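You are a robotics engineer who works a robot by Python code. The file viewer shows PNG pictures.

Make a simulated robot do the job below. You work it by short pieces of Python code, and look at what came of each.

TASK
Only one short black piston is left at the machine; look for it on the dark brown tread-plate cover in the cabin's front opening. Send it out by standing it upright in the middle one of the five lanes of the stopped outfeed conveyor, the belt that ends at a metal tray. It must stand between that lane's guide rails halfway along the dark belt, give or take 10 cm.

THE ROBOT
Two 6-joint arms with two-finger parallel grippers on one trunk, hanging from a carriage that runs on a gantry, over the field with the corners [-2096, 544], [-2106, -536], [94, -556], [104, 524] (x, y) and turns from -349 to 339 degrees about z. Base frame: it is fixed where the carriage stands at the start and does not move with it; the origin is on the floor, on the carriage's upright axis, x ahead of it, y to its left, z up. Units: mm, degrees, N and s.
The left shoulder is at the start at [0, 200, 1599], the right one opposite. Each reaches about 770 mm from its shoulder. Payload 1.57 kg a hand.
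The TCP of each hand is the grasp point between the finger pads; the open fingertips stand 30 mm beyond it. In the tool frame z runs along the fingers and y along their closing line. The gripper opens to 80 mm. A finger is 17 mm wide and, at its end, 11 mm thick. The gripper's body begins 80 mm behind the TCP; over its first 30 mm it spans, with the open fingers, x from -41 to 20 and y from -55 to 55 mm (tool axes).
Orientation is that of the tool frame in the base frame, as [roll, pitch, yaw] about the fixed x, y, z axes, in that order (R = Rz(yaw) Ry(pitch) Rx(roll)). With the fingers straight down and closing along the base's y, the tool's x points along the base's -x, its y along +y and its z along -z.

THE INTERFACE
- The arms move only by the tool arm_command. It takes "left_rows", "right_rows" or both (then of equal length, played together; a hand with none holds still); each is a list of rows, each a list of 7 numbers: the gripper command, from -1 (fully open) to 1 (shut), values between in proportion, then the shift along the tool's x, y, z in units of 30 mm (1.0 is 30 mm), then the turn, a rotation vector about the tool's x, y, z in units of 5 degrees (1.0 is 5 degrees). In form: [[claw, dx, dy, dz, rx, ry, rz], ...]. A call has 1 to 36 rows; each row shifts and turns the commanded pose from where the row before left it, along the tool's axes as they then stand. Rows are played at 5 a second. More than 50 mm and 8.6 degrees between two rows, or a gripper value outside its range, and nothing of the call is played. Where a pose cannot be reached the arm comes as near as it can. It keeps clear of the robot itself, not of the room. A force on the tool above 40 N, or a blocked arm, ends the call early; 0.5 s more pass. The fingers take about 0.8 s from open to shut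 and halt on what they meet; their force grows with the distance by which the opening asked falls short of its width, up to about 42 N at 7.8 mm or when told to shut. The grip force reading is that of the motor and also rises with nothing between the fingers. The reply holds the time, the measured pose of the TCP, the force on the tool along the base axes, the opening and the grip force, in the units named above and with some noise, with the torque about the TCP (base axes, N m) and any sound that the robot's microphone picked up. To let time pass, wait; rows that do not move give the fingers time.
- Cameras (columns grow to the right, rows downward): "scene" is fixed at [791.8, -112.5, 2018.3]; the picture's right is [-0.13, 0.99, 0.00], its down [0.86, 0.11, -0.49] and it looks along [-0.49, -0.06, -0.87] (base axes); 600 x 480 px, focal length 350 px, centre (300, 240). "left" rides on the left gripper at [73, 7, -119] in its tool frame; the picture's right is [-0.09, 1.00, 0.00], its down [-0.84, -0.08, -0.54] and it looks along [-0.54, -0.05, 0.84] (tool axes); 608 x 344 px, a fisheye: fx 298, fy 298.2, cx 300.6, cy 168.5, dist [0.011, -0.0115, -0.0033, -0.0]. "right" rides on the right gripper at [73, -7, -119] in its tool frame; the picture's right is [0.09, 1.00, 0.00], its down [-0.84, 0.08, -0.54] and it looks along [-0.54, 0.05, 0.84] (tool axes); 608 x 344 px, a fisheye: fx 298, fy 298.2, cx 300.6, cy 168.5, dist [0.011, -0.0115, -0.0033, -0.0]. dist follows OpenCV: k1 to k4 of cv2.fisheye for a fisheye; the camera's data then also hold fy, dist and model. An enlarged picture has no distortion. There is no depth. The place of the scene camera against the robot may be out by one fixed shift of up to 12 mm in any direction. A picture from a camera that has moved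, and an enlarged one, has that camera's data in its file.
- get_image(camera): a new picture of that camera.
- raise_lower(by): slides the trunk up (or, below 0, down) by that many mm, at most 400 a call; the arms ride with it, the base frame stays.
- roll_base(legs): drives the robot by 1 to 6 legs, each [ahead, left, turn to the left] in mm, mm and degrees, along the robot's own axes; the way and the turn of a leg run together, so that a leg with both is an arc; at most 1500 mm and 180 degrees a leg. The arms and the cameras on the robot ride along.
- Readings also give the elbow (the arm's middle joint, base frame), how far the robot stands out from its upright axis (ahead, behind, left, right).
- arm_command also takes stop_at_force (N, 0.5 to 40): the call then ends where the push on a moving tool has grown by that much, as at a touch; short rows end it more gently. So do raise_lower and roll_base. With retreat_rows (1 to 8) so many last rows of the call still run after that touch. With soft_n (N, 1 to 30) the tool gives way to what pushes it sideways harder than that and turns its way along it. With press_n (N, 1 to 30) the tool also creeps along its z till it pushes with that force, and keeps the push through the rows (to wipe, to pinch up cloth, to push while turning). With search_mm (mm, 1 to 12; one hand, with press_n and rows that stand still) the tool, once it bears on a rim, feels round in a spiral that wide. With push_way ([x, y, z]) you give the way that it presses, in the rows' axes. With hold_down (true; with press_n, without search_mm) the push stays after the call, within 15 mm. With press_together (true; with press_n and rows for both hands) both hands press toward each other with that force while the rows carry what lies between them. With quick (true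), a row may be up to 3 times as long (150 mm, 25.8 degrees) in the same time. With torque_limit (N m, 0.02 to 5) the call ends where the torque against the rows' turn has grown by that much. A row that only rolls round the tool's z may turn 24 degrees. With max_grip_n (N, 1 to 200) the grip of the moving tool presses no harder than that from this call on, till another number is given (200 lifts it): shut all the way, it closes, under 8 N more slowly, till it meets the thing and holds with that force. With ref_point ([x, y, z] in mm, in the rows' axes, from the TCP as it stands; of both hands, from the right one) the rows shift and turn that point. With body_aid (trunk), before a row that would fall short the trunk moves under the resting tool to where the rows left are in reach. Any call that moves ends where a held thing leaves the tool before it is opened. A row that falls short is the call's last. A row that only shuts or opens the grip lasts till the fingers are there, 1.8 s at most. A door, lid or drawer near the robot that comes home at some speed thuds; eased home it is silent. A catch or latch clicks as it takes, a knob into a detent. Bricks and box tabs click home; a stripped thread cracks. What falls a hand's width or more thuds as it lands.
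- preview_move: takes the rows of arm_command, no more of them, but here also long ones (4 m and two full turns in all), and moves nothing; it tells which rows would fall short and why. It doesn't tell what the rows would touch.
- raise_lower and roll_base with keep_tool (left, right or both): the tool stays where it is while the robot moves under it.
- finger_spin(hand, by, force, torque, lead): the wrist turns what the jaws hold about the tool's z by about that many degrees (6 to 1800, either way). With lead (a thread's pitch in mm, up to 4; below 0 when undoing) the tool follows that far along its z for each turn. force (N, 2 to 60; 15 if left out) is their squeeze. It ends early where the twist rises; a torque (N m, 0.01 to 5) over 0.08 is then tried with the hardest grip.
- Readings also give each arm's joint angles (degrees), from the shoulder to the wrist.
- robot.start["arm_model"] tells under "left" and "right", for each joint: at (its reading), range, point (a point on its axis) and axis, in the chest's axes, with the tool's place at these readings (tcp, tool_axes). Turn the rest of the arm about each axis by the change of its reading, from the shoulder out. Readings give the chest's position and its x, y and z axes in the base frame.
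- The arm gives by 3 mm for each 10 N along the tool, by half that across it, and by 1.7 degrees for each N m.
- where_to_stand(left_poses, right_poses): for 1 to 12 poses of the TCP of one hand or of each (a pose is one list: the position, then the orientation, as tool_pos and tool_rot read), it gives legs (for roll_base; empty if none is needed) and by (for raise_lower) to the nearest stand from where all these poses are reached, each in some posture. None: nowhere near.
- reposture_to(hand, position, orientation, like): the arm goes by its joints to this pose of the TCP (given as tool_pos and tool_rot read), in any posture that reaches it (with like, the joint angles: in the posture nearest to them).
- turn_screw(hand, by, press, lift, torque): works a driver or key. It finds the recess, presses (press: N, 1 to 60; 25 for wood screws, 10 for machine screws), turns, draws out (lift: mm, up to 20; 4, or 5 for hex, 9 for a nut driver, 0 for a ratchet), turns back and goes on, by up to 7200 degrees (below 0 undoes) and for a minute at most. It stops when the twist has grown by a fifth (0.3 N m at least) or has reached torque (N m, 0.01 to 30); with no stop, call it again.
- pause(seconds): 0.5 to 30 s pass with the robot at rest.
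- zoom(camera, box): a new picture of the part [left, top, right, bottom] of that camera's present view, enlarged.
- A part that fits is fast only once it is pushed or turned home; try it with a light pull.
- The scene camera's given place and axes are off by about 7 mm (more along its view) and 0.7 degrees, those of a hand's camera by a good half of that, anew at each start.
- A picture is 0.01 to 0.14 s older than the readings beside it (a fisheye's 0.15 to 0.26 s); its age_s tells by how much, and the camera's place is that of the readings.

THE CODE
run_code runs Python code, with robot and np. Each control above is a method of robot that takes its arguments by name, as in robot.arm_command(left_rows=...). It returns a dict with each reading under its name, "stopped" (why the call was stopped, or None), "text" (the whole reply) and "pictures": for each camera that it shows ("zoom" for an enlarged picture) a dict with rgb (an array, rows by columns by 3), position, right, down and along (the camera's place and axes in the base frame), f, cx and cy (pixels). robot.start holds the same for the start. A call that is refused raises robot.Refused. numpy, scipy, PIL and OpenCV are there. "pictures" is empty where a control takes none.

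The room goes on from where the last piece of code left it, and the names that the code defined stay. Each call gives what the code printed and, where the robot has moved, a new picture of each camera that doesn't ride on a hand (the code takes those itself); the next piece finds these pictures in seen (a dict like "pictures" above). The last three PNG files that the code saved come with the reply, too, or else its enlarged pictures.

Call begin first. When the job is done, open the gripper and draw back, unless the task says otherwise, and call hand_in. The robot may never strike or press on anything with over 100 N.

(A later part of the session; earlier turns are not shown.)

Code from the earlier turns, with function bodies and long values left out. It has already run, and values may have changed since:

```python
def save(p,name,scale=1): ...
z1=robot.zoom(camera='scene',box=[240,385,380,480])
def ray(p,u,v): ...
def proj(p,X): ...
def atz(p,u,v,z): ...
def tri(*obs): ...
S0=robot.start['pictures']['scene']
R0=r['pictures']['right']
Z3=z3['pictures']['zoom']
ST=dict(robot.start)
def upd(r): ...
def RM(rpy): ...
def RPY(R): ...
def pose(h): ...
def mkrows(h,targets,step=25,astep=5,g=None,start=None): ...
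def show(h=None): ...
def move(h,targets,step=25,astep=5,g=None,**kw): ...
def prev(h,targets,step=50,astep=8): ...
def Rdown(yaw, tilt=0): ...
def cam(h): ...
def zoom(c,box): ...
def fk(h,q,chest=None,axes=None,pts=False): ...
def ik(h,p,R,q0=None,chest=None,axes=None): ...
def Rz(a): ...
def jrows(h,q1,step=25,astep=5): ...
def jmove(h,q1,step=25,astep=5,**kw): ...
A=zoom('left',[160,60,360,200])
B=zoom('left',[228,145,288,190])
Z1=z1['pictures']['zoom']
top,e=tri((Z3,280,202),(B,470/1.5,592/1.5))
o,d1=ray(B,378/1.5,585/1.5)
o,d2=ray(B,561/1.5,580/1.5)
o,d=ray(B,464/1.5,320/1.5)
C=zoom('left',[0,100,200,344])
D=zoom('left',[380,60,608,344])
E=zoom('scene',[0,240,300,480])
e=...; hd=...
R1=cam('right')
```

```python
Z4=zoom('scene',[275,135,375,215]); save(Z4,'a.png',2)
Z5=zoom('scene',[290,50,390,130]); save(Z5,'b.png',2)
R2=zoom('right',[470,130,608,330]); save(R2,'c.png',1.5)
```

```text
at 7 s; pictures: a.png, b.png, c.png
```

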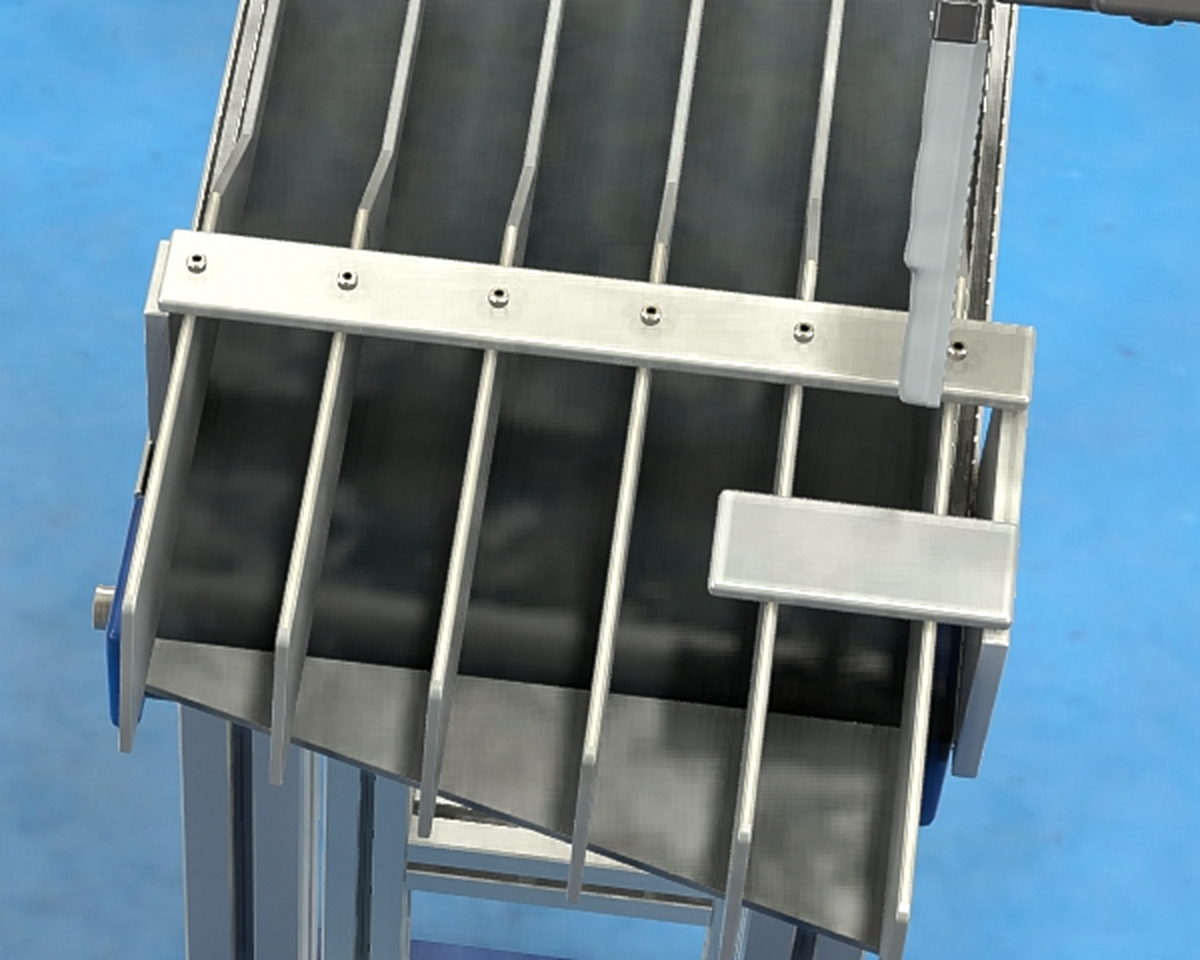

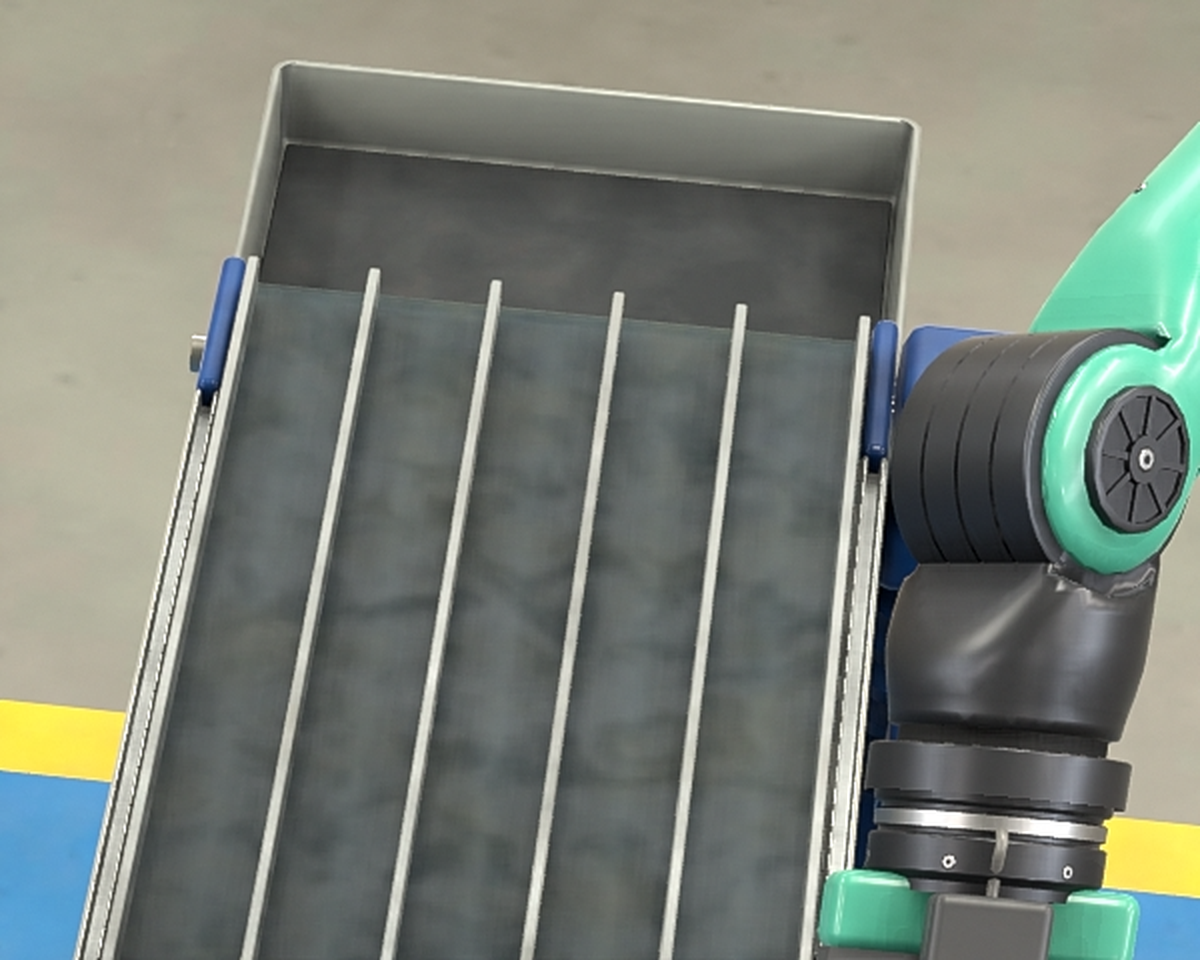

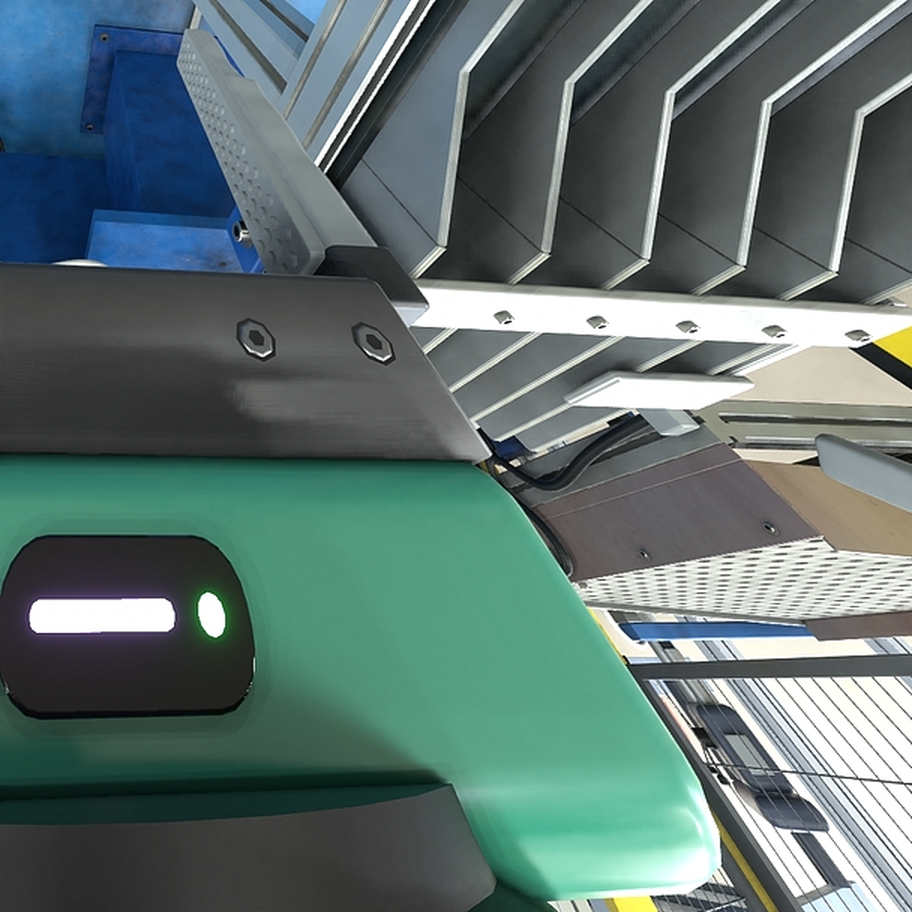

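```python
for s,h in [((346,278),(505,318)),((498,295),(598,324)),((651,313),(688,328)),((803,330),(774,332)),((957,349),(858,337))]:
    print('screw',tri((Z4,s[0]/2,s[1]/2),(R2,h[0]/1.5,h[1]/1.5)))
for s,h in [((245,137),(464,72)),((386,152),(569,83)),((529,167),(669,94)),((671,183),(766,103)),((814,198),(861,112))]:
    print('low bend',tri((Z4,s[0]/2,s[1]/2),(R2,h[0]/1.5,h[1]/1.5)))
for s,h in [((215,195),(442,247)),((362,211),(547,254)),((511,227),(646,260)),((661,244),(742,267)),((811,260),(835,273))]:
    print('high bend',tri((Z4,s[0]/2,s[1]/2),(R2,h[0]/1.5,h[1]/1.5)))
print('plate',tri((Z4,722/2,492/2),(R2,612/1.5,373/1.5)))
print('left finger tip check',proj(Z4,pose('left')[0]+pose('left')[1]@np.array([0,-45,30]))*2)
```

```text
screw (array([ -70. , -214.5, 1070. ]), [5.2, 5.2])
screw (array([ -68.7, -168.6, 1070. ]), [5.3, 5.3])
screw (array([ -68. , -122.4, 1069.4]), [5.2, 5.2])
screw (array([ -67.5,  -77. , 1068.9]), [5.1, 5.1])
screw (array([ -66.4,  -31. , 1068.6]), [4.8, 4.8])
low bend (array([-165.5, -258.5, 1025.4]), [5.4, 5.4])
low bend (array([-164.7, -212.5, 1025.2]), [5.2, 5.2])
low bend (array([-163.9, -166.4, 1025. ]), [5.4, 5.4])
low bend (array([-163.4, -120.7, 1024.6]), [5.1, 5.1])
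low bend (array([-163.2,  -75.1, 1024.5]), [4.8, 4.8])
high bend (array([-105.3, -259.5, 1062.1]), [5.6, 5.6])
high bend (array([-104.5, -213.6, 1061.9]), [5.2, 5.2])
high bend (array([-103.9, -167.7, 1061.4]), [5.3, 5.3])
high bend (array([-103. , -121.7, 1061.2]), [5.2, 5.2])
high bend (array([-102.6,  -76. , 1061. ]), [5.0, 5.0])
plate (array([  -7.2,  -96.7, 1063.7]), [5.8, 5.8])
left finger tip check [889.6 429.4]
at 7 s; pictures: none, as the robot has not moved
```

```python
def Rtop(yaw,tilt): return Rdown(yaw,tilt)@Rz(180)
def lowpts(p,R):
    return np.array([p+R@np.array(v) for v in ([9,51,30],[9,-51,30],[-9,51,30],[-9,-51,30],[100,25,-110],[100,-25,-110],[-41,55,-80],[-41,-55,-80],[20,70,-110],[20,-70,-110])])
def chk(h,q1):
    rows,Ps=jrows(h,q1); pts=np.array([lowpts(*P) for P in Ps])
    print(h,len(rows),'rows; min z per row',pts[:,:,2].min(1)[::2],'xy range',pts[:,:,:2].min((0,1)),pts[:,:,:2].max((0,1)),'end',Ps[-1][0],Ps[-1][1][:,2]*100)
    print(robot.preview_move(**{h+'_rows':rows[:36]})['text'])
qa=[-20,21,0,85,-15,-50,35]; qb=[33,25,0,75,0,-53,-33]
chk('left',qa); chk('right',qb)
```

```text
left 9 rows; min z per row [1088.  1117.3 1149.4 1184.1 1221.2] xy range [-186.5  -74.8] [ 86.  125.7] end [  52.5   53.9 1277.2] [ 84.1  -8.6 -53.4]
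every row is in reach
right 12 rows; min z per row [1006.2 1018.7 1038.7 1065.8 1099.4 1138.9 1183.3] xy range [-255.3 -560.9] [  19.4 -341.7] end [ -13.  -501.5 1229.6] [ 61.8 -39.2 -68.2]
every row is in reach
at 7 s; pictures: scene
```

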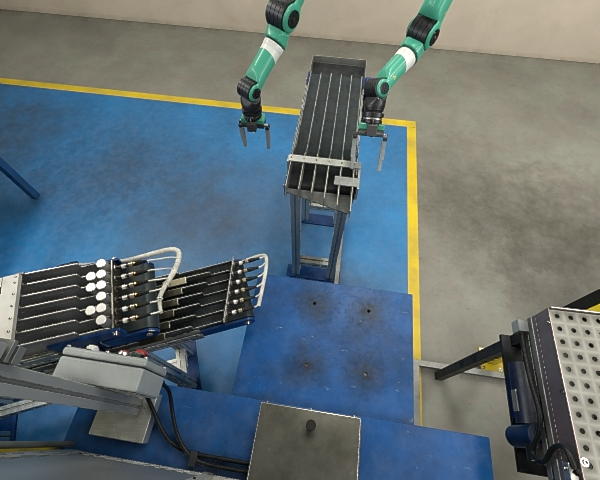

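```python
jmove('left',qa); jmove('right',qb); show()
qa2=[0,5,0,100,0,-53,-150]; qb2=[0,5,0,100,0,-53,-168]
chk('left',qa2); chk('right',qb2)
```

```text
left pos [  53.    52.7 1276.3] rot [-154.2   53.5 -155. ] F [-0.6 -0.2 -0.4] gap 80.1 gf 0.0 
   q [-19.9  21.    0.   85.3 -14.7 -50.4  34.6] elbow [-357.6  152.3 1362.1]
right pos [ -14.2 -502.9 1229.1] rot [-149.6   37.9 -168.6] F [ 0.2  0.4 -0.3] gap 80.2 gf 0.1 
   q [ 33.2  24.9   0.   75.1   0.2 -52.9 -33.2] elbow [-351.5 -285.8 1373.1]
base [-485.7, -0.3, 0.6] chest [-488.8, -2.0, 1635.3] t 12.1 stopped None
left 34 rows; min z per row [1241.2 1244.1 1244.4 1233.5 1223.2 1213.7 1205.3 1198.  1192.  1187.3 1183.9 1181.7 1178.6 1176.8 1176.3 1177.  1178.9 1181.8] xy range [-120.4   -8.6] [ 85.1 280.9] end [ -18.3  202.8 1226.5] [ 78.8   0.9 -61.6]
every row is in reach
right 33 rows; min z per row [1183.1 1178.2 1174.1 1170.7 1168.1 1166.4 1165.6 1165.7 1164.8 1164.8 1165.8 1167.7 1170.5 1174.2 1178.6 1183.8 1189.7] xy range [-163.2 -561.9] [  69.  -132.8] end [ -13.9 -196.4 1226.5] [ 78.8   0.9 -61.6]
every row is in reach
at 12 s; pictures: scene
```

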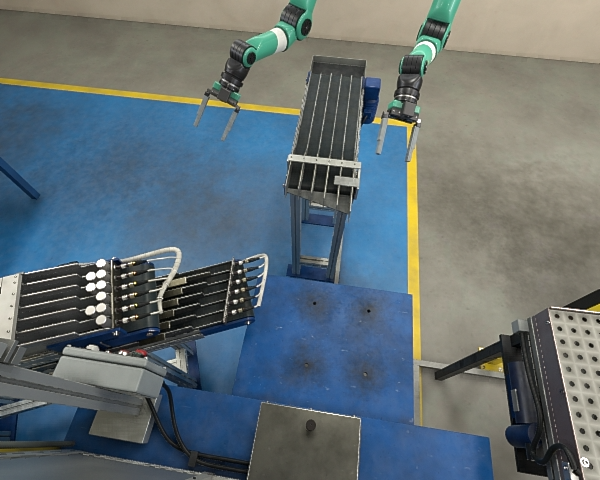

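```python
jmove('left',qa2); jmove('right',qb2); show()
R3=cam('right'); save(R3,'r.png',2); L3=cam('left'); save(L3,'l.png',2)
```

```text
left pos [ -17.8  202.7 1225.2] rot [147.1 -43.2  44.2] F [-0.3 -0.9  0.4] gap 80.1 gf 0.0 
   q [  -0.2    4.9    0.    99.9   -0.4  -52.6 -149.4] elbow [-430.5  197.3 1335.6]
right pos [ -12.9 -194.8 1225.3] rot [-165.2  -50.   -18.5] F [ 0.1  0.1 -0.5] gap 80.2 gf 0.0 
   q [  -0.4    5.3    0.    99.9   -0.5  -53.5 -167.3] elbow [-422.9 -201.8 1336.1]
base [-485.7, -0.3, 0.6] chest [-488.8, -2.0, 1635.3] t 26.6 stopped None
at 27 s; pictures: scene, r.png, l.png
```

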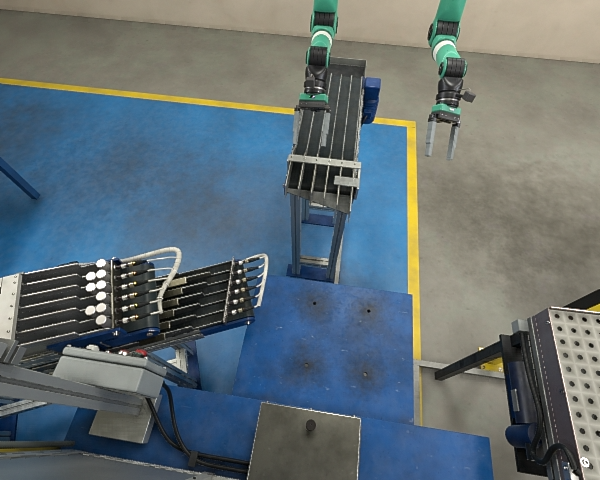

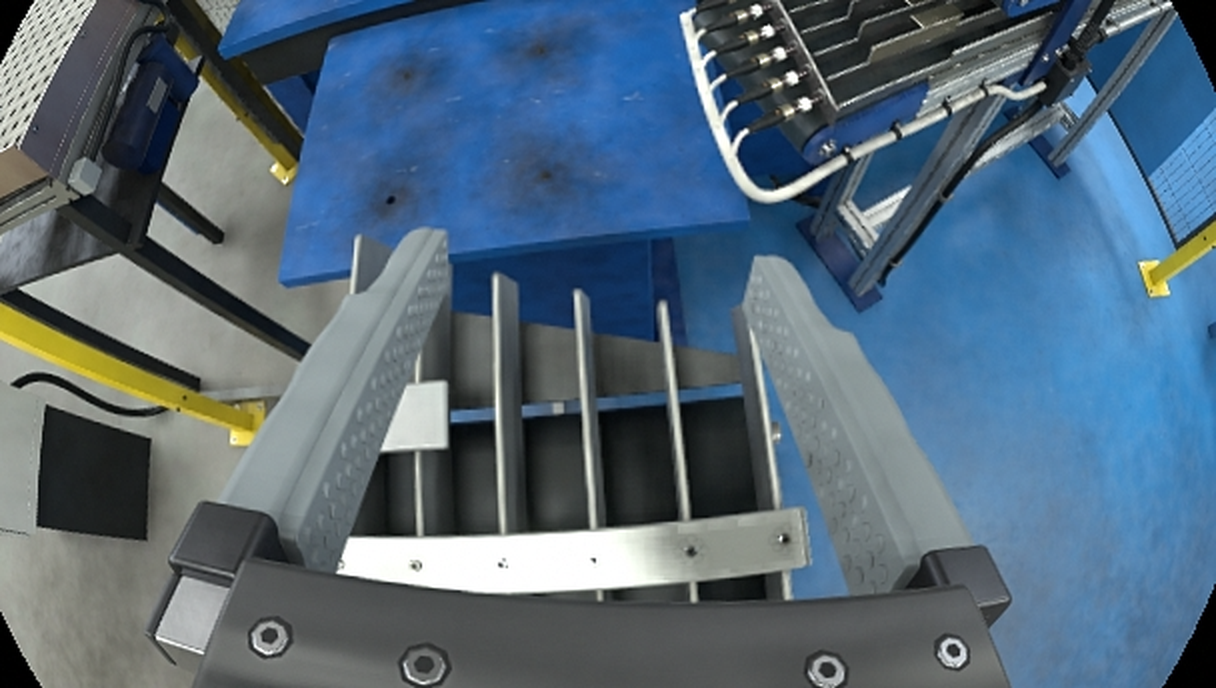

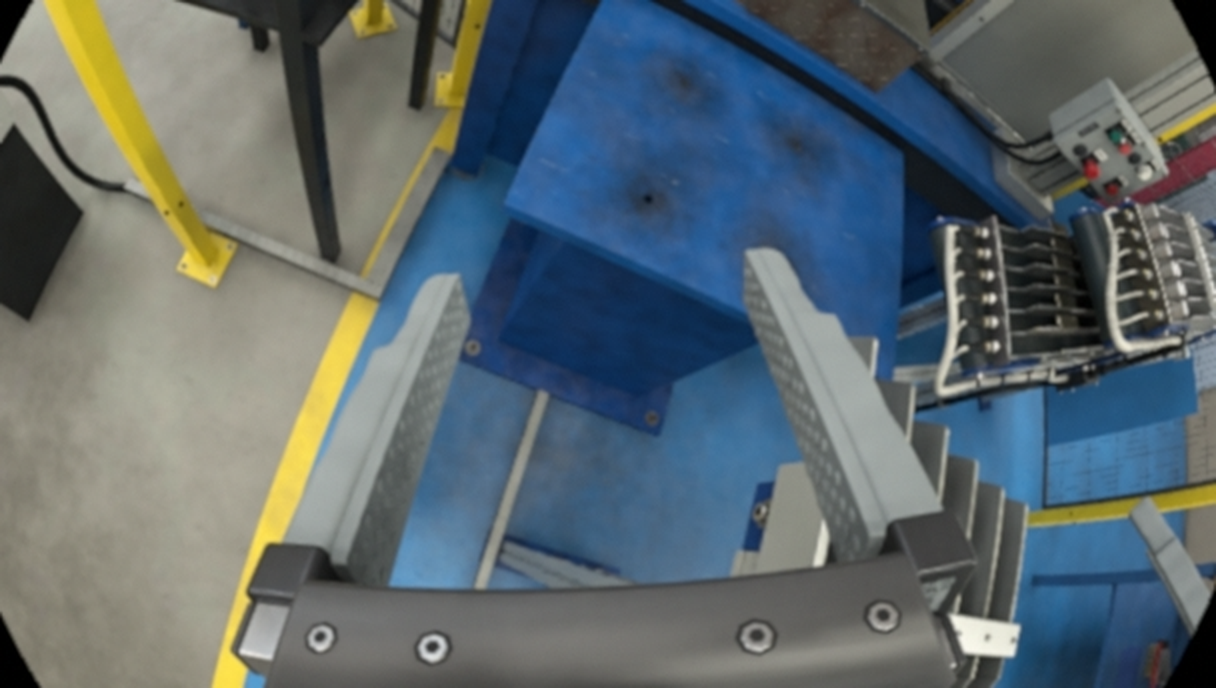

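```python
RZa=zoom('right',[200,130,420,310]); save(RZa,'a.png',1.5)
upd(robot.roll_base(legs=[[-330,0,0]])); show('right')
R4=cam('right'); save(R4,'r.png',2)
upd(robot.roll_base(legs=[[-330,0,0]])); show('right')
R5=cam('right'); save(R5,'r2.png',2)
```

```text
right pos [-347.7 -199.4 1226.1] rot [-165.2  -50.   -18.4] F [-1.1  0.1 -1. ] gap 80.2 gf 0.1 
   q [  -0.3    5.4    0.    99.8   -0.4  -53.5 -167.4] elbow [-757.3 -205.4 1334.3]
base [-821.0, -7.5, 0.6] chest [-823.9, -6.7, 1633.3] t 28.6 stopped None
right pos [-678.3 -204.4 1225.1] rot [-165.1  -50.   -18.6] F [-0.1 -0.4 -1.3] gap 80.2 gf 0.1 
   q [  -0.3    5.4    0.    99.8   -0.4  -53.5 -167.4] elbow [-1090.9  -208.4  1334.3]
base [-1156.9, -11.4, 0.5] chest [-1153.6, -10.8, 1634.7] t 30.9 stopped None
at 31 s; pictures: scene, a.png, r.png, r2.png
```

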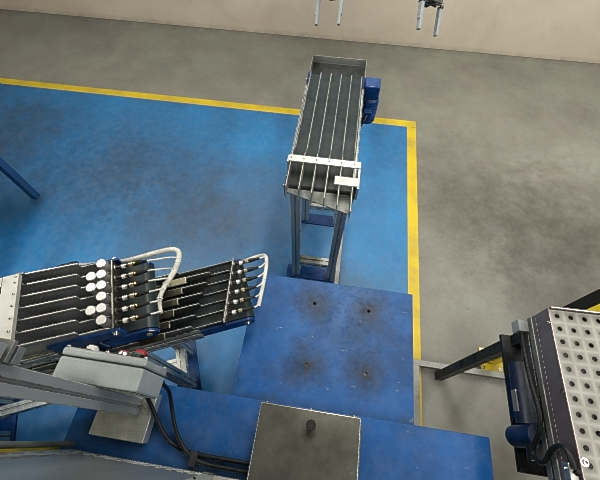

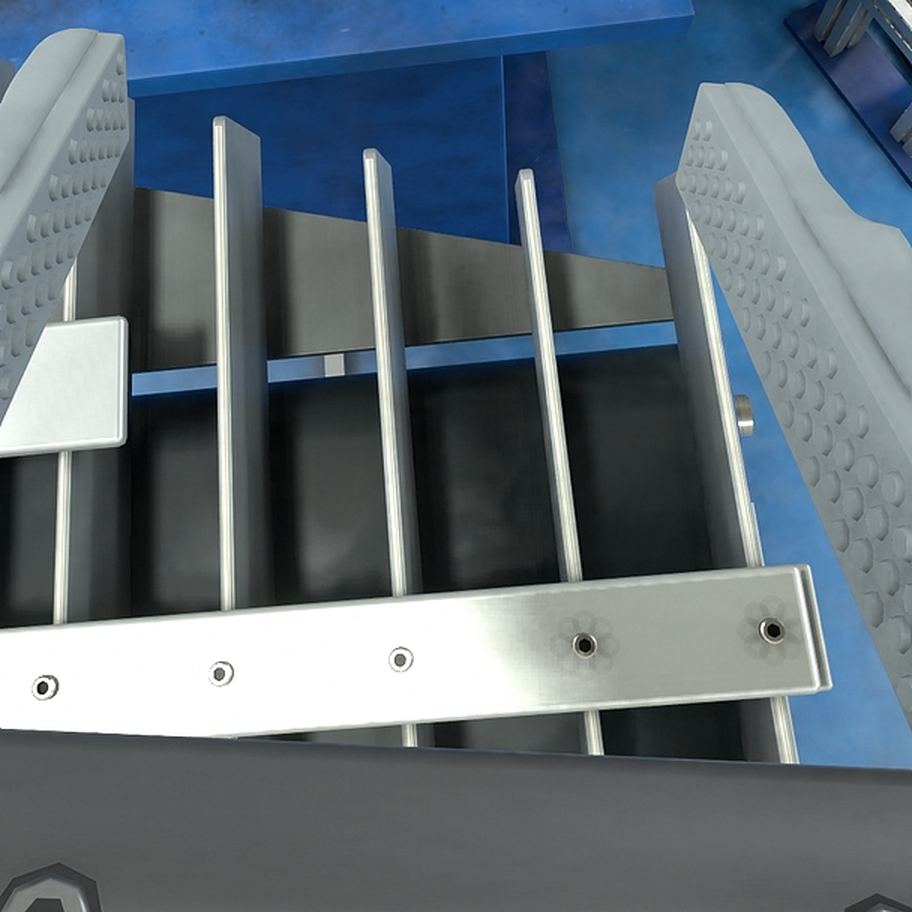

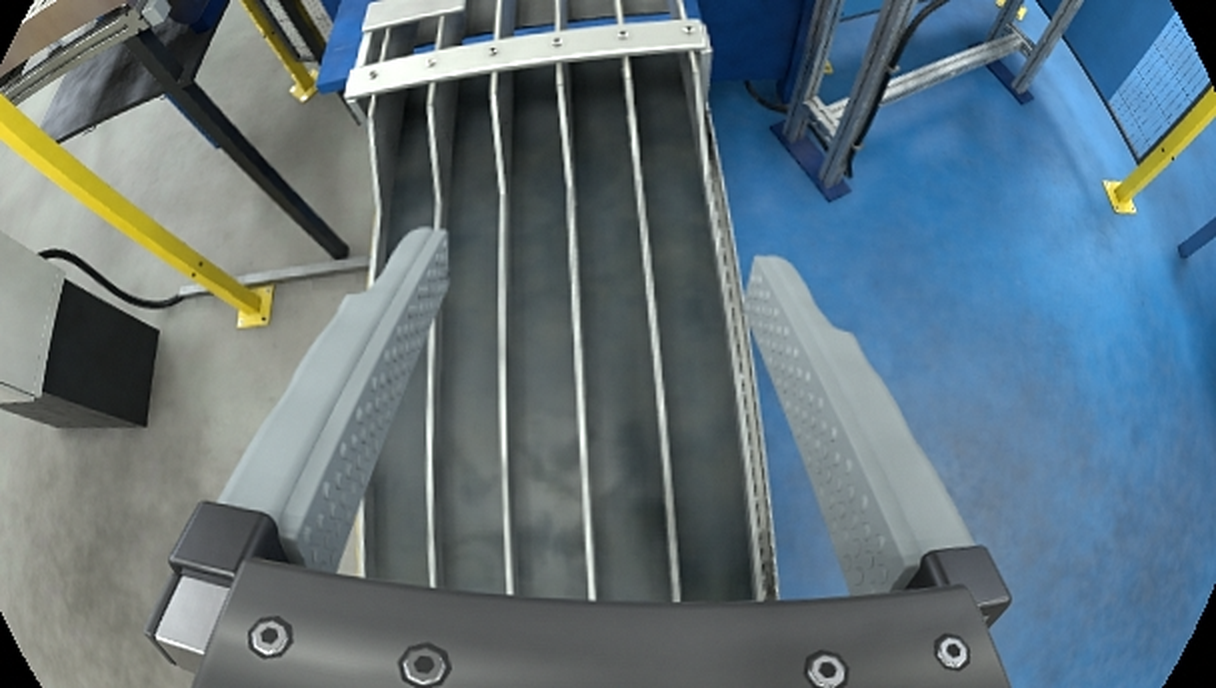

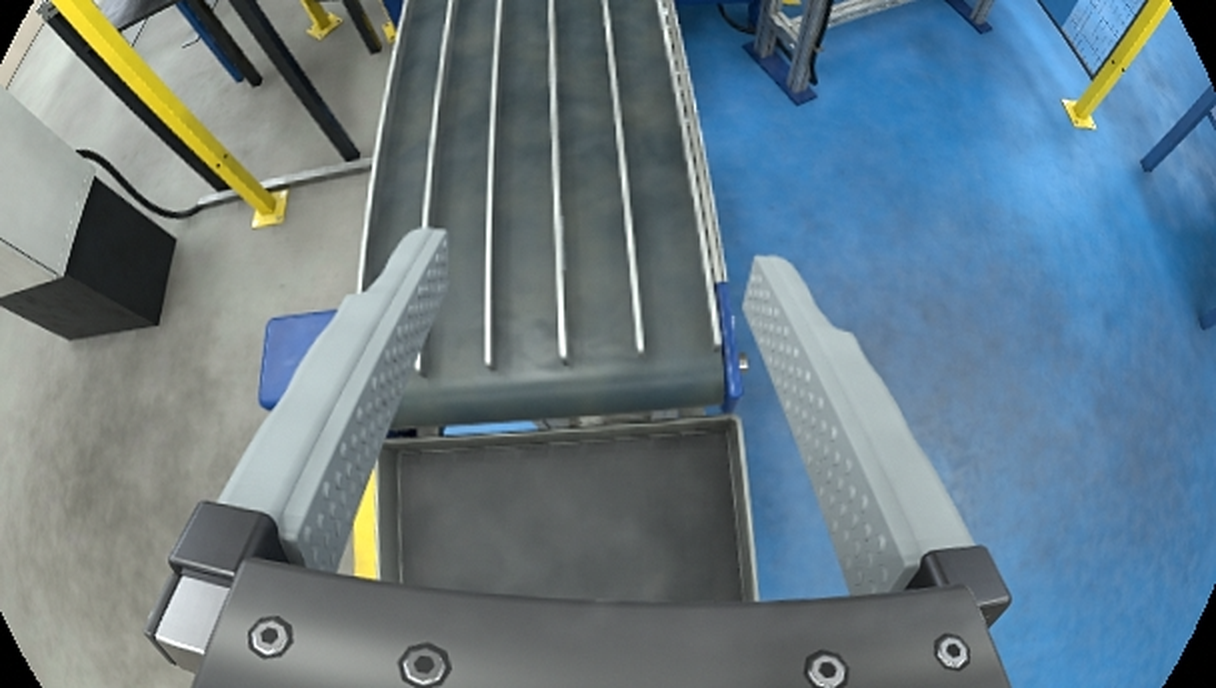

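```python
RZb=zoom('right',[200,120,400,240]); save(RZb,'a.png',1.5)
for a,b,c in [((584,645),(622,35),(346,278)),((400,659),(556,42),(498,295)),((220,673),(493,51),(651,313)),((45,687),(432,63),(803,330))]:
    print('screw hh',tri((RZa,a[0]/1.5,a[1]/1.5),(R4,b[0]/2,b[1]/2)),' with scene',tri((RZa,a[0]/1.5,a[1]/1.5),(Z4,c[0]/2,c[1]/2)))
for s,h in [((374,270),(642,350)),((496,282),(565,359)),((618,294),(490,365))]:
    print('rail end',tri((Z5,s[0]/2,s[1]/2),(R5,h[0]/2,h[1]/2)))
for z in (985,995,1005):
    print(z,'front',atz(RZa,335/1.5,379/1.5,z),'rear',atz(R5,527/2,420/2,z))
for P,uv in [(R4,(575,300)),(R4,(592,590)),(R4,(503,300)),(R4,(510,590)),(R5,(553,100)),(R5,(495,100))]:
    print(atz(P,uv[0]/2,uv[1]/2,1025))
```

```text
screw hh (array([ -71.1, -217.4, 1061.4]), [3.2, 3.2])  with scene (array([ -70.7, -215.4, 1075. ]), [4.6, 4.6])
screw hh (array([ -71.5, -170.8, 1061.8]), [3.2, 3.2])  with scene (array([ -72. , -170.2, 1071.3]), [4.8, 4.8])
screw hh (array([ -72.1, -124.7, 1062.3]), [2.6, 2.6])  with scene (array([ -73.2, -124.1, 1067.5]), [4.7, 4.7])
screw hh (array([ -72.7,  -78.4, 1061.8]), [2.4, 2.4])  with scene (array([ -74.2,  -78. , 1064.9]), [4.3, 4.3])
rail end (array([-623. , -207.3, 1029. ]), [5.8, 5.8])
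rail end (array([-623.7, -162. , 1026.8]), [6.0, 6.0])
rail end (array([-623.1, -116.5, 1025.6]), [6.0, 6.0])
985 front [  17.9 -148.4  985. ] rear [-649.  -135.6  985. ]
995 front [  15.8 -150.   995. ] rear [-651.1 -137.7  995. ]
1005 front [  13.7 -151.5 1005. ] rear [-653.1 -139.8 1005. ]
[-255.3 -168.6 1025. ]
[-424.8 -169.  1025. ]
[-250.6 -123.8 1025. ]
[-423.5 -123.1 1025. ]
[-425.4 -166.5 1025. ]
[-417.  -122.6 1025. ]
at 31 s; pictures: a.png
```

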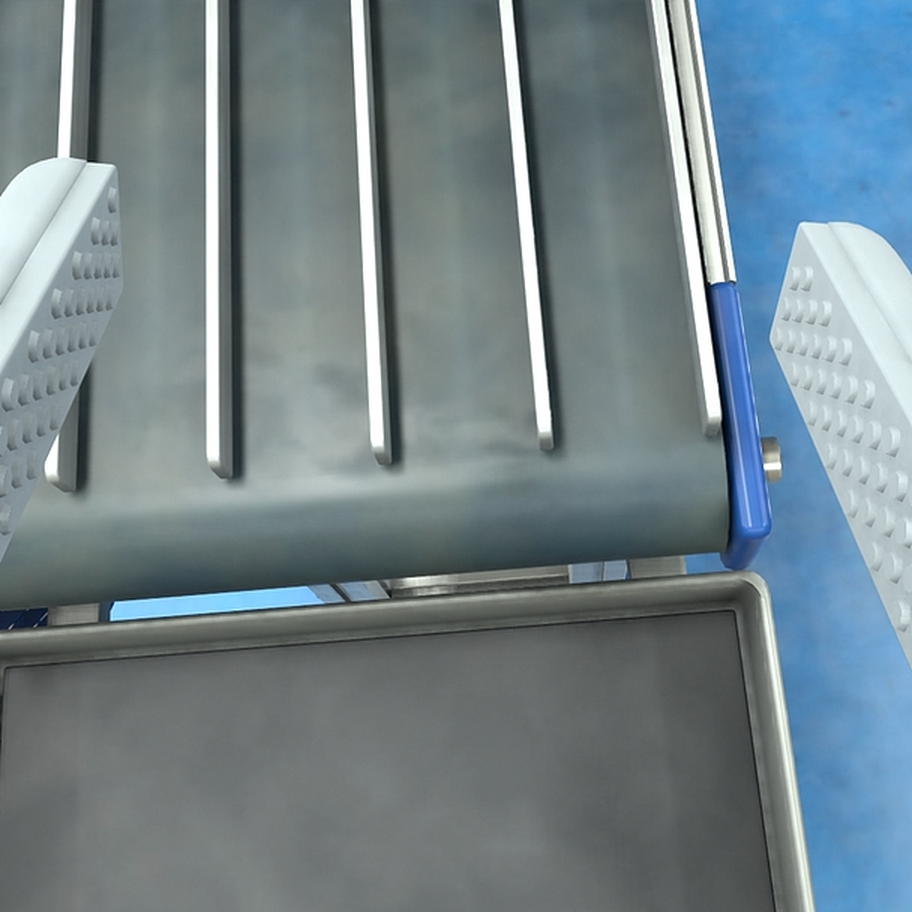

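```python
print('post +y',atz(R5,268/2,210/2,0),'post -y',atz(R5,1080/2,115/2,0),'cabinet',atz(R5,160/2,325/2,0), 'blue post',atz(R5,1147/2,167/2,0))
print('pallet corner',tri((S0,549,307),(D,545/1.5,250/1.5)))
TILT=25
for cx,cy,cz,yaw in [(60,0,1600,10),(60,20,1600,5),(70,0,1590,10),(80,0,1600,10),(80,0,1570,10),(80,-20,1570,15)]:
    print('--',cx,cy,cz,yaw)
    for dz,db in ((0,0),(60,28),(120,0)):
        p=np.array([760,-88,1018.+dz])-db*np.array([np.cos(np.radians(yaw)),np.sin(np.radians(yaw)),0])
        print(ik('left',p,Rtop(yaw,TILT),q0=[90,40,0,20,10,-40,-160],chest=[cx,cy,cz],axes=Rz(-90)))
for cx,cy,cz in [(-380,330,1630),(-380,300,1630),(-400,350,1630)]:
    print('--',cx,cy,cz)
    for dz in (0,60,120,160):
        print(ik('left',np.array([-318,-145,1053.+dz]),Rtop(-90,TILT),q0=[-15,40,0,20,10,-40,-160],chest=[cx,cy,cz],axes=Rz(-90)))
```

```text
post +y [273.  921.7   0. ] post -y [  409.5 -1875.6     0. ] cabinet [ -76.1 1332.     0. ] blue post [  200.9 -2142.3     0. ]
pallet corner (array([ 529.4,  331.1, 1175.6]), [131.0, 131.0])
-- 60 0 1600 10
(array([  76.2,   40.7,    0. ,   14.4,  -17.5,  -30.3, -143.4]), 20.0)
(array([  74. ,   26.8,    0. ,   52.6,  -13.1,  -55. , -149. ]), 12.9)
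(array([  74.7,   60.1,    0. ,    2. ,  -16.3,  -48.4, -144.3]), 34.8)
-- 60 20 1600 5
(array([  74.5,   40.8,    0. ,   14.4,  -15.3,  -29.5, -148.3]), 21.5)
(array([  72.6,   27.2,    0. ,   52.6,  -11.4,  -55. , -153.3]), 10.6)
(array([  73.2,   54.7,    0. ,   14.8,  -12.9,  -55. , -151.2]), 36.0)
-- 70 0 1590 10
(array([  75.5,   41.4,    0. ,   14.4,  -18. ,  -32.9, -142.5]), 7.8)
(array([  73.8,   21.9,    0. ,   60.7,  -13. ,  -55. , -149.5]), 23.4)
(array([  74.1,   61.3,    0. ,    2. ,  -16.2,  -52.1, -144. ]), 44.2)
-- 80 0 1600 10
(array([  75.1,   40. ,    0. ,   14.4,  -18.9,  -31.7, -141.2]), 7.6)
(array([  73.4,   20.2,    0. ,   61.8,  -13.2,  -55. , -148.9]), 20.5)
(array([  73.6,   59.9,    0. ,    2. ,  -17. ,  -51.5, -142.7]), 46.7)
-- 80 0 1570 10
(array([  74.9,   32.3,    0. ,   38.2,  -13.9,  -48.5, -147.7]), 0.0)
(array([  71.2,   55.5,    0. ,    2. ,  -20. ,  -48.7, -137.4]), 50.7)
(array([  73.7,   62.8,    0. ,    2. ,  -16. ,  -55. , -144.1]), 57.0)
-- 80 -20 1570 15
(array([  76.6,   31.8,    0. ,   39.1,  -15.3,  -49.7, -143.9]), 0.0)
(array([  72.6,   55.4,    0. ,    2. ,  -21.8,  -49.7, -132.6]), 50.5)
(array([  75.4,   62.4,    0. ,    2. ,  -17.7,  -55. , -139.8]), 57.9)
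-- -380 330 1630
(array([ -19.7,   40.6,    0. ,   14.4,  -15.3,  -31.2, -149. ]), 6.8)
(array([ -19.9,   29.4,    0. ,   50.4,  -10.2,  -55. , -156.2]), 9.2)
(array([ -21. ,   60.7,    0. ,    2. ,  -13.7,  -51. , -150.2]), 46.8)
(array([ -20.7,   64.4,    0. ,    2. ,  -12.7,  -55. , -151.8]), 60.5)
-- -380 300 1630
(array([ -21.5,   28. ,    0. ,   39.3,  -12.7,  -44.6, -151.2]), 0.0)
(array([ -21.2,   19.9,    0. ,   63.4,  -10.6,  -55. , -155.3]), 20.8)
(array([ -23.1,   60.1,    0. ,    2. ,  -15.2,  -55. , -147.1]), 63.8)
(array([ -22.4,   62.7,    0. ,    2. ,  -14.1,  -55. , -149. ]), 81.0)
-- -400 350 1630
(array([ -16.1,   41.1,    0. ,   14.4,  -12.4,  -29.8, -154.8]), 15.2)
(array([ -16.4,   32.9,    0. ,   46. ,   -8.4,  -55. , -160.3]), 1.0)
(array([ -17.1,   60.8,    0. ,    2. ,  -11.4,  -48.4, -155.6]), 39.0)
(array([ -17.1,   65.3,    0. ,    2. ,  -10.4,  -55. , -156.9]), 51.5)
at 31 s; pictures: none, as the robot has not moved
```

```python
TILT=35
def ikb(h,p,R,q0,chest,axes):
    best=None
    for q2,q4 in ((20,50),(40,25),(5,75)):
        qq=list(q0);qq[1]=q2;qq[3]=q4
        q,e=ik(h,p,R,qq,chest,axes)
        if best is None or e<best[1]: best=(q,e)
    return best
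for cx,cy,cz,yaw in [(60,0,1600,10),(50,0,1600,10),(40,0,1590,10),(60,0,1580,10)]:
    print('--',cx,cy,cz,yaw)
    for dz,db in ((0,0),(40,0),(60,42),(90,0),(90,60)):
        p=np.array([752,-89,1012.+dz])-db*np.array([np.cos(np.radians(yaw)),np.sin(np.radians(yaw)),0])
        print(dz,db,ikb('left',p,Rtop(yaw,TILT),[80,40,0,20,-10,-40,-150],[cx,cy,cz],Rz(-90)))
for cx,cy,cz in [(-380,330,1630),(-380,360,1630),(-380,380,1630)]:
    print('--',cx,cy,cz)
    for dz in (0,40,80,120):
        print(dz,ikb('left',np.array([-318,-137,1045.+dz]),Rtop(-90,TILT),[-15,40,0,20,-10,-40,-160],[cx,cy,cz],Rz(-90)))
```

```text
-- 60 0 1600 10
0 0 (array([  73.7,   36.8,    0. ,   14.4,  -37.7,  -22.5, -122.6]), 12.5)
40 0 (array([  73. ,   28.3,    0. ,   41.5,  -23.7,  -40.3, -138.8]), 0.0)
60 42 (array([  69.9,   16. ,    0. ,   67. ,  -20.9,  -53.7, -141.8]), 0.0)
90 0 (array([  73.1,   22.9,    0. ,   63.1,  -18.5,  -55. , -146.7]), 1.8)
90 60 (array([  69. ,    9.2,    0. ,   79.9,  -20.4,  -55. , -143.2]), 16.3)
-- 50 0 1600 10
0 0 (array([  74.4,   37.3,    0. ,   14.4,  -36. ,  -22. , -124.9]), 18.7)
40 0 (array([  73.5,   32.2,    0. ,   34.1,  -25.2,  -37. , -137.1]), 0.0)
60 42 (array([  70.4,   18.2,    0. ,   63.7,  -20.9,  -52.4, -141.9]), 0.0)
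90 0 (array([  73.5,   25.5,    0. ,   59.4,  -18.4,  -54.2, -146.7]), 0.0)
90 60 (array([  69.5,   11.5,    0. ,   77.2,  -20.2,  -55. , -143.6]), 14.5)
-- 40 0 1590 10
0 0 (array([  74.7,   38.7,    0. ,   14.4,  -34.1,  -22.9, -127.3]), 18.3)
40 0 (array([  73.9,   33.9,    0. ,   33.6,  -24.3,  -37.9, -138.5]), 0.0)
60 42 (array([  71. ,   19.8,    0. ,   63.7,  -20.2,  -53.7, -143.3]), 0.0)
90 0 (array([  73.9,   27.4,    0. ,   58.5,  -18. ,  -55. , -147.6]), 0.3)
90 60 (array([  70.2,   12.8,    0. ,   77. ,  -19.7,  -55. , -144.7]), 17.4)
-- 60 0 1580 10
0 0 (array([  73. ,   35.7,    0. ,   20.9,  -32.8,  -28.7, -127.9]), 0.0)
40 0 (array([  73. ,   25.3,    0. ,   52. ,  -20.7,  -47.3, -143. ]), 0.0)
60 42 (array([  70.2,   14.1,    0. ,   72.7,  -20.1,  -55. , -143.6]), 7.9)
90 0 (array([  73.4,   21. ,    0. ,   68.2,  -18. ,  -55. , -148. ]), 12.8)
90 60 (array([  69.4,    7.3,    0. ,   84.9,  -19.7,  -55. , -144.8]), 25.4)
-- -380 330 1630
0 (array([ -22.2,   34.3,    0. ,   18.3,  -33.4,  -23.1, -130.3]), 0.0)
40 (array([ -22.2,   22.5,    0. ,   52.5,  -18.3,  -43.4, -148. ]), 0.0)
80 (array([ -22.2,   19.3,    0. ,   67.6,  -15.3,  -55. , -152.6]), 0.0)
120 (array([ -21.7,   15.6,    0. ,   77.5,  -14.5,  -55. , -154.8]), 20.4)
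-- -380 360 1630
0 (array([ -19.8,   37.7,    0. ,   14.4,  -30.3,  -20. , -135.1]), 17.9)
40 (array([ -20.5,   32. ,    0. ,   35.4,  -20.1,  -35.8, -146.4]), 0.0)
80 (array([ -20.5,   26.3,    0. ,   56.2,  -15.2,  -50.2, -153.1]), 0.0)
120 (array([ -20.3,   23.2,    0. ,   67.7,  -13.9,  -55. , -155.8]), 12.7)
-- -380 380 1630
0 (array([ -18.5,   38.7,    0. ,   14.4,  -26.8,  -19.3, -139.5]), 30.6)
40 (array([ -19.4,   42.3,    0. ,   14.4,  -25.9,  -25. , -140.3]), 4.7)
80 (array([ -19.5,   31.9,    0. ,   46.2,  -15.5,  -45.8, -152.8]), 0.0)
120 (array([ -19.5,   28.8,    0. ,   60.3,  -13.5,  -55. , -156.3]), 5.7)
at 31 s; pictures: none, as the robot has not moved
```

```python
def drive_to(x,y,**kw):
    bx,by,hd=ST['robot x, y, heading']; d=Rz(hd).T@np.array([x-bx,y-by,0])
    return upd(robot.roll_base(legs=[[float(d[0]),float(d[1]),0]],**kw))
upd(robot.roll_base(legs=[[0,0,-90.5]])); show()
qc=[73,5,0,100,-10,-53,-150]
chk('left',qc)
jmove('left',qc); show('left')
```

```text
left pos [-936.5 -474.4 1223.9] rot [147.2 -43.  -44. ] F [-0.2 -0.1  1. ] gap 80.1 gf 0.0 
   q [  -0.3    4.9    0.    99.9   -0.5  -52.6 -149.3] elbow [-952.7  -63.1 1334. ]
right pos [-1334.1  -492.9  1225.7] rot [-165.   -50.1 -106.9] F [-0.7  0.3  0.1] gap 80.2 gf 0.0 
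   q [  -0.3    5.4    0.    99.8   -0.2  -53.5 -167.5] elbow [-1350.    -83.   1336.2]
base [-1156.4, -13.1, -87.9] chest [-1153.4, -10.8, 1634.7] t 34.9 stopped None
left 26 rows; min z per row [1180.8 1181.4 1182.  1182.6 1183.3 1184.  1184.8 1185.6 1186.4 1187.3 1188.1 1189.1 1190.  1191. ] xy range [-1007.   -521.4] [-454.8  -12.6] end [-489.4  -92.4 1228.4] [ 79.4  -6.5 -60.4]
every row is in reach
left pos [-488.8  -91.8 1227.7] rot [158.  -49.2  23.5] F [0.4 0.2 0.3] gap 80.1 gf 0.0 
   q [  72.9    5.2    0.    99.6  -10.1  -53.  -149.8] elbow [-896.   -17.7 1335.7]
base [-1156.4, -13.1, -87.8] chest [-1153.4, -10.9, 1634.7] t 41.5 stopped None
at 41 s; pictures: scene
```

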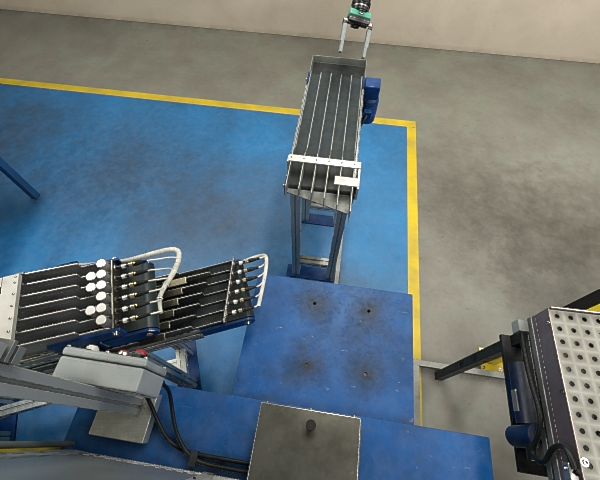

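```python
drive_to(-130,0); show()
L6=cam('left'); save(L6,'l.png',2)
```

```text
left pos [ 549.4  -69.6 1226.8] rot [158.  -49.2  23.9] F [ 0.  -0.1  0.8] gap 80.1 gf 0.1 
   q [  72.9    5.3    0.    99.6  -10.1  -53.  -149.7] elbow [ 144.     2.6 1334.1]
right pos [-292.1 -473.5 1224.6] rot [-165.   -50.1 -106.6] F [ 0.  -0.3  0.1] gap 80.2 gf 0.0 
   q [  -0.3    5.4    0.    99.8   -0.4  -53.5 -167.3] elbow [-312.   -63.6 1339.1]
base [-117.9, 6.5, -87.0] chest [-117.0, 9.0, 1634.1] t 46.7 stopped None
at 47 s; pictures: scene, l.png
```

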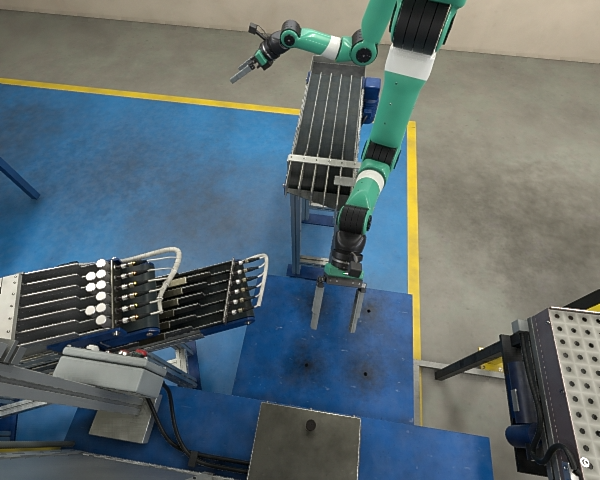

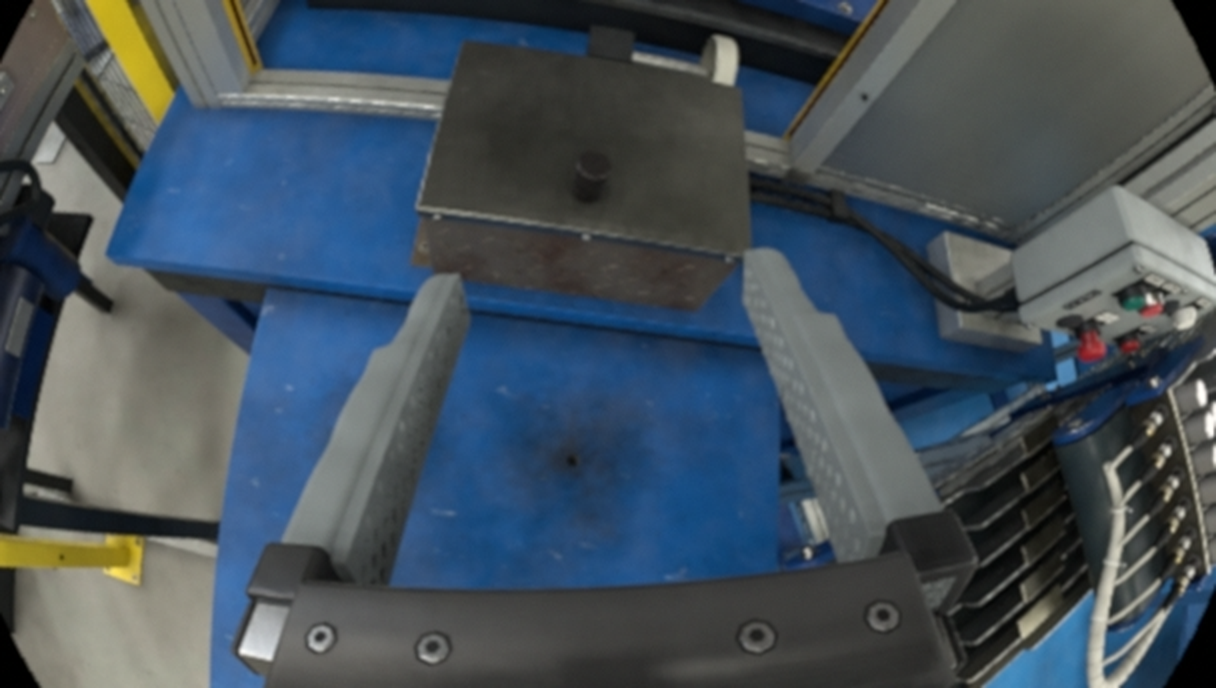

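```python
ZP1=zoom('left',[271,63,321,113]); save(ZP1,'a.png',1.2)
YAW=10
RG=Rtop(YAW,35)
qh,e=ikb('left',np.array([735,-92,1112.]),RG,[72,40,0,20,-10,-40,-150],[60,5,1634],np.array(ST['chest axes']).T); print(qh,e)
chk('left',qh)
jmove('left',qh); show('left')
drive_to(58,3); show('left')
L7=cam('left'); save(L7,'l.png',2)
```

```text
[  67.    22.     0.    59.1  -21.5  -52.  -140.7] 0.0
left 6 rows; min z per row [1190.2 1146.6 1110.5 1082.4] xy range [ 454.6 -165. ] [596.4  10.6] end [ 558.   -88.  1112.1] [ 56.5  10.  -81.9]
every row is in reach
left pos [ 556.5  -87.1 1111.6] rot [-179.7  -35.     9.7] F [0.5 0.3 0.5] gap 80.1 gf 0.2 
   q [  67.1   22.     0.    59.3  -21.6  -52.2 -141. ] elbow [ 217.6  -31.3 1364.9]
base [-118.1, 6.5, -87.0] chest [-117.4, 9.0, 1634.1] t 49.2 stopped None
left pos [ 731.7  -92.1 1111.5] rot [-179.7  -35.     9.6] F [0.2 0.4 1. ] gap 80.1 gf 0.1 
   q [  67.1   22.     0.    59.2  -21.6  -52.2 -141.1] elbow [ 395.1  -37.4 1366.9]
base [55.1, 1.4, -87.2] chest [57.5, 3.8, 1634.5] t 50.9 stopped None
at 51 s; pictures: scene, a.png, l.png
```

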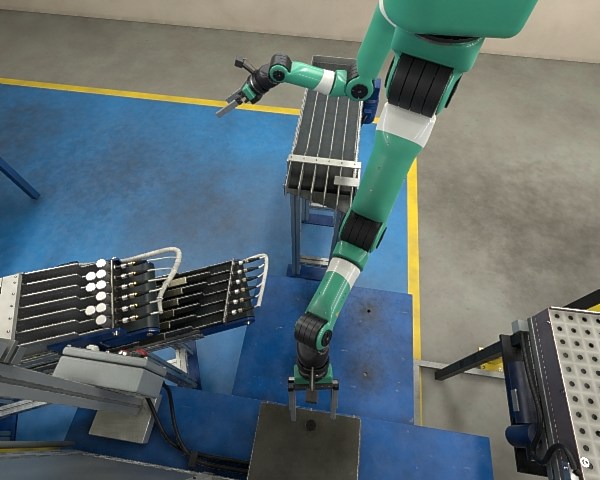

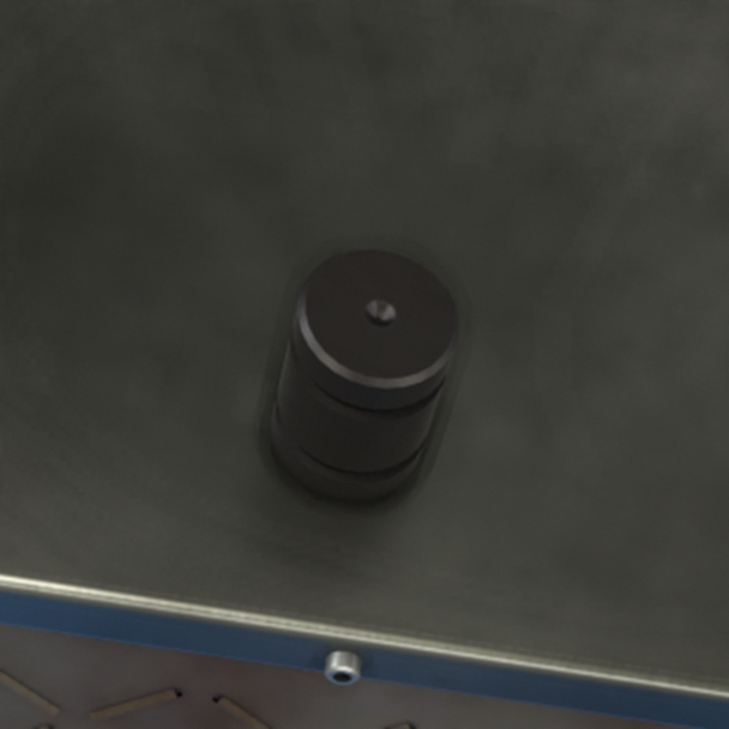

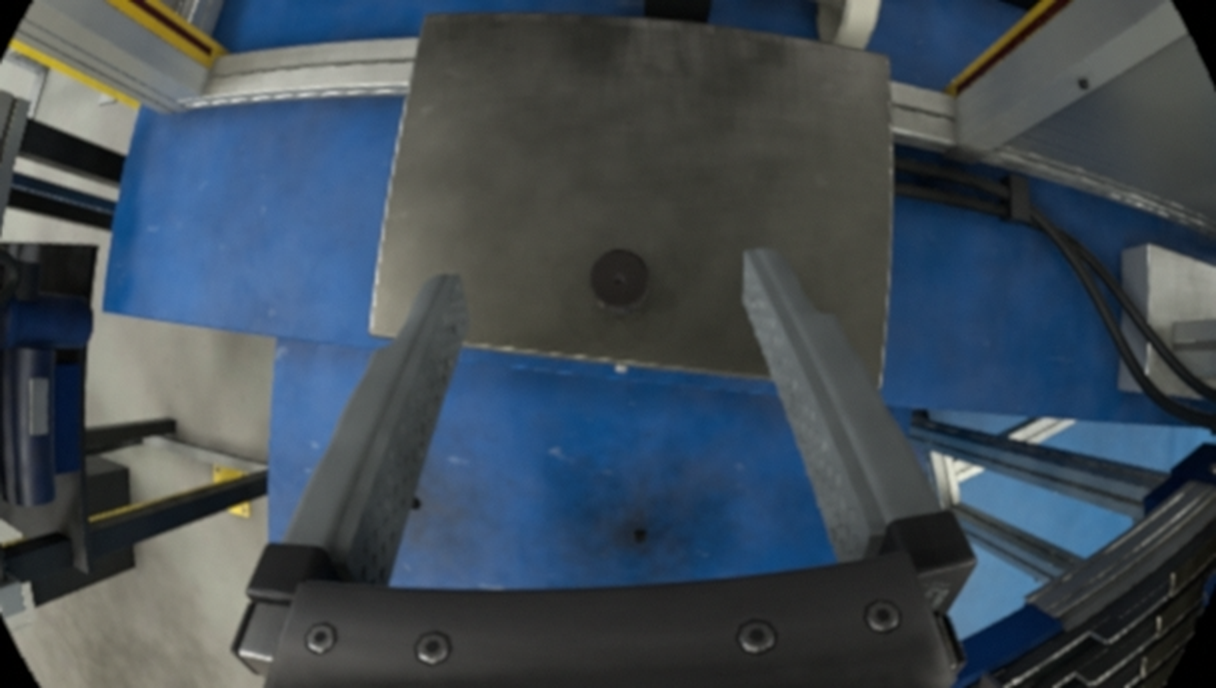

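```python
ZP2=zoom('left',[285,115,335,165]); save(ZP2,'a.png',1.2)
ZF=zoom('left',[200,100,410,220]); save(ZF,'b.png',1.5)
```

```text
at 51 s; pictures: a.png, b.png
```

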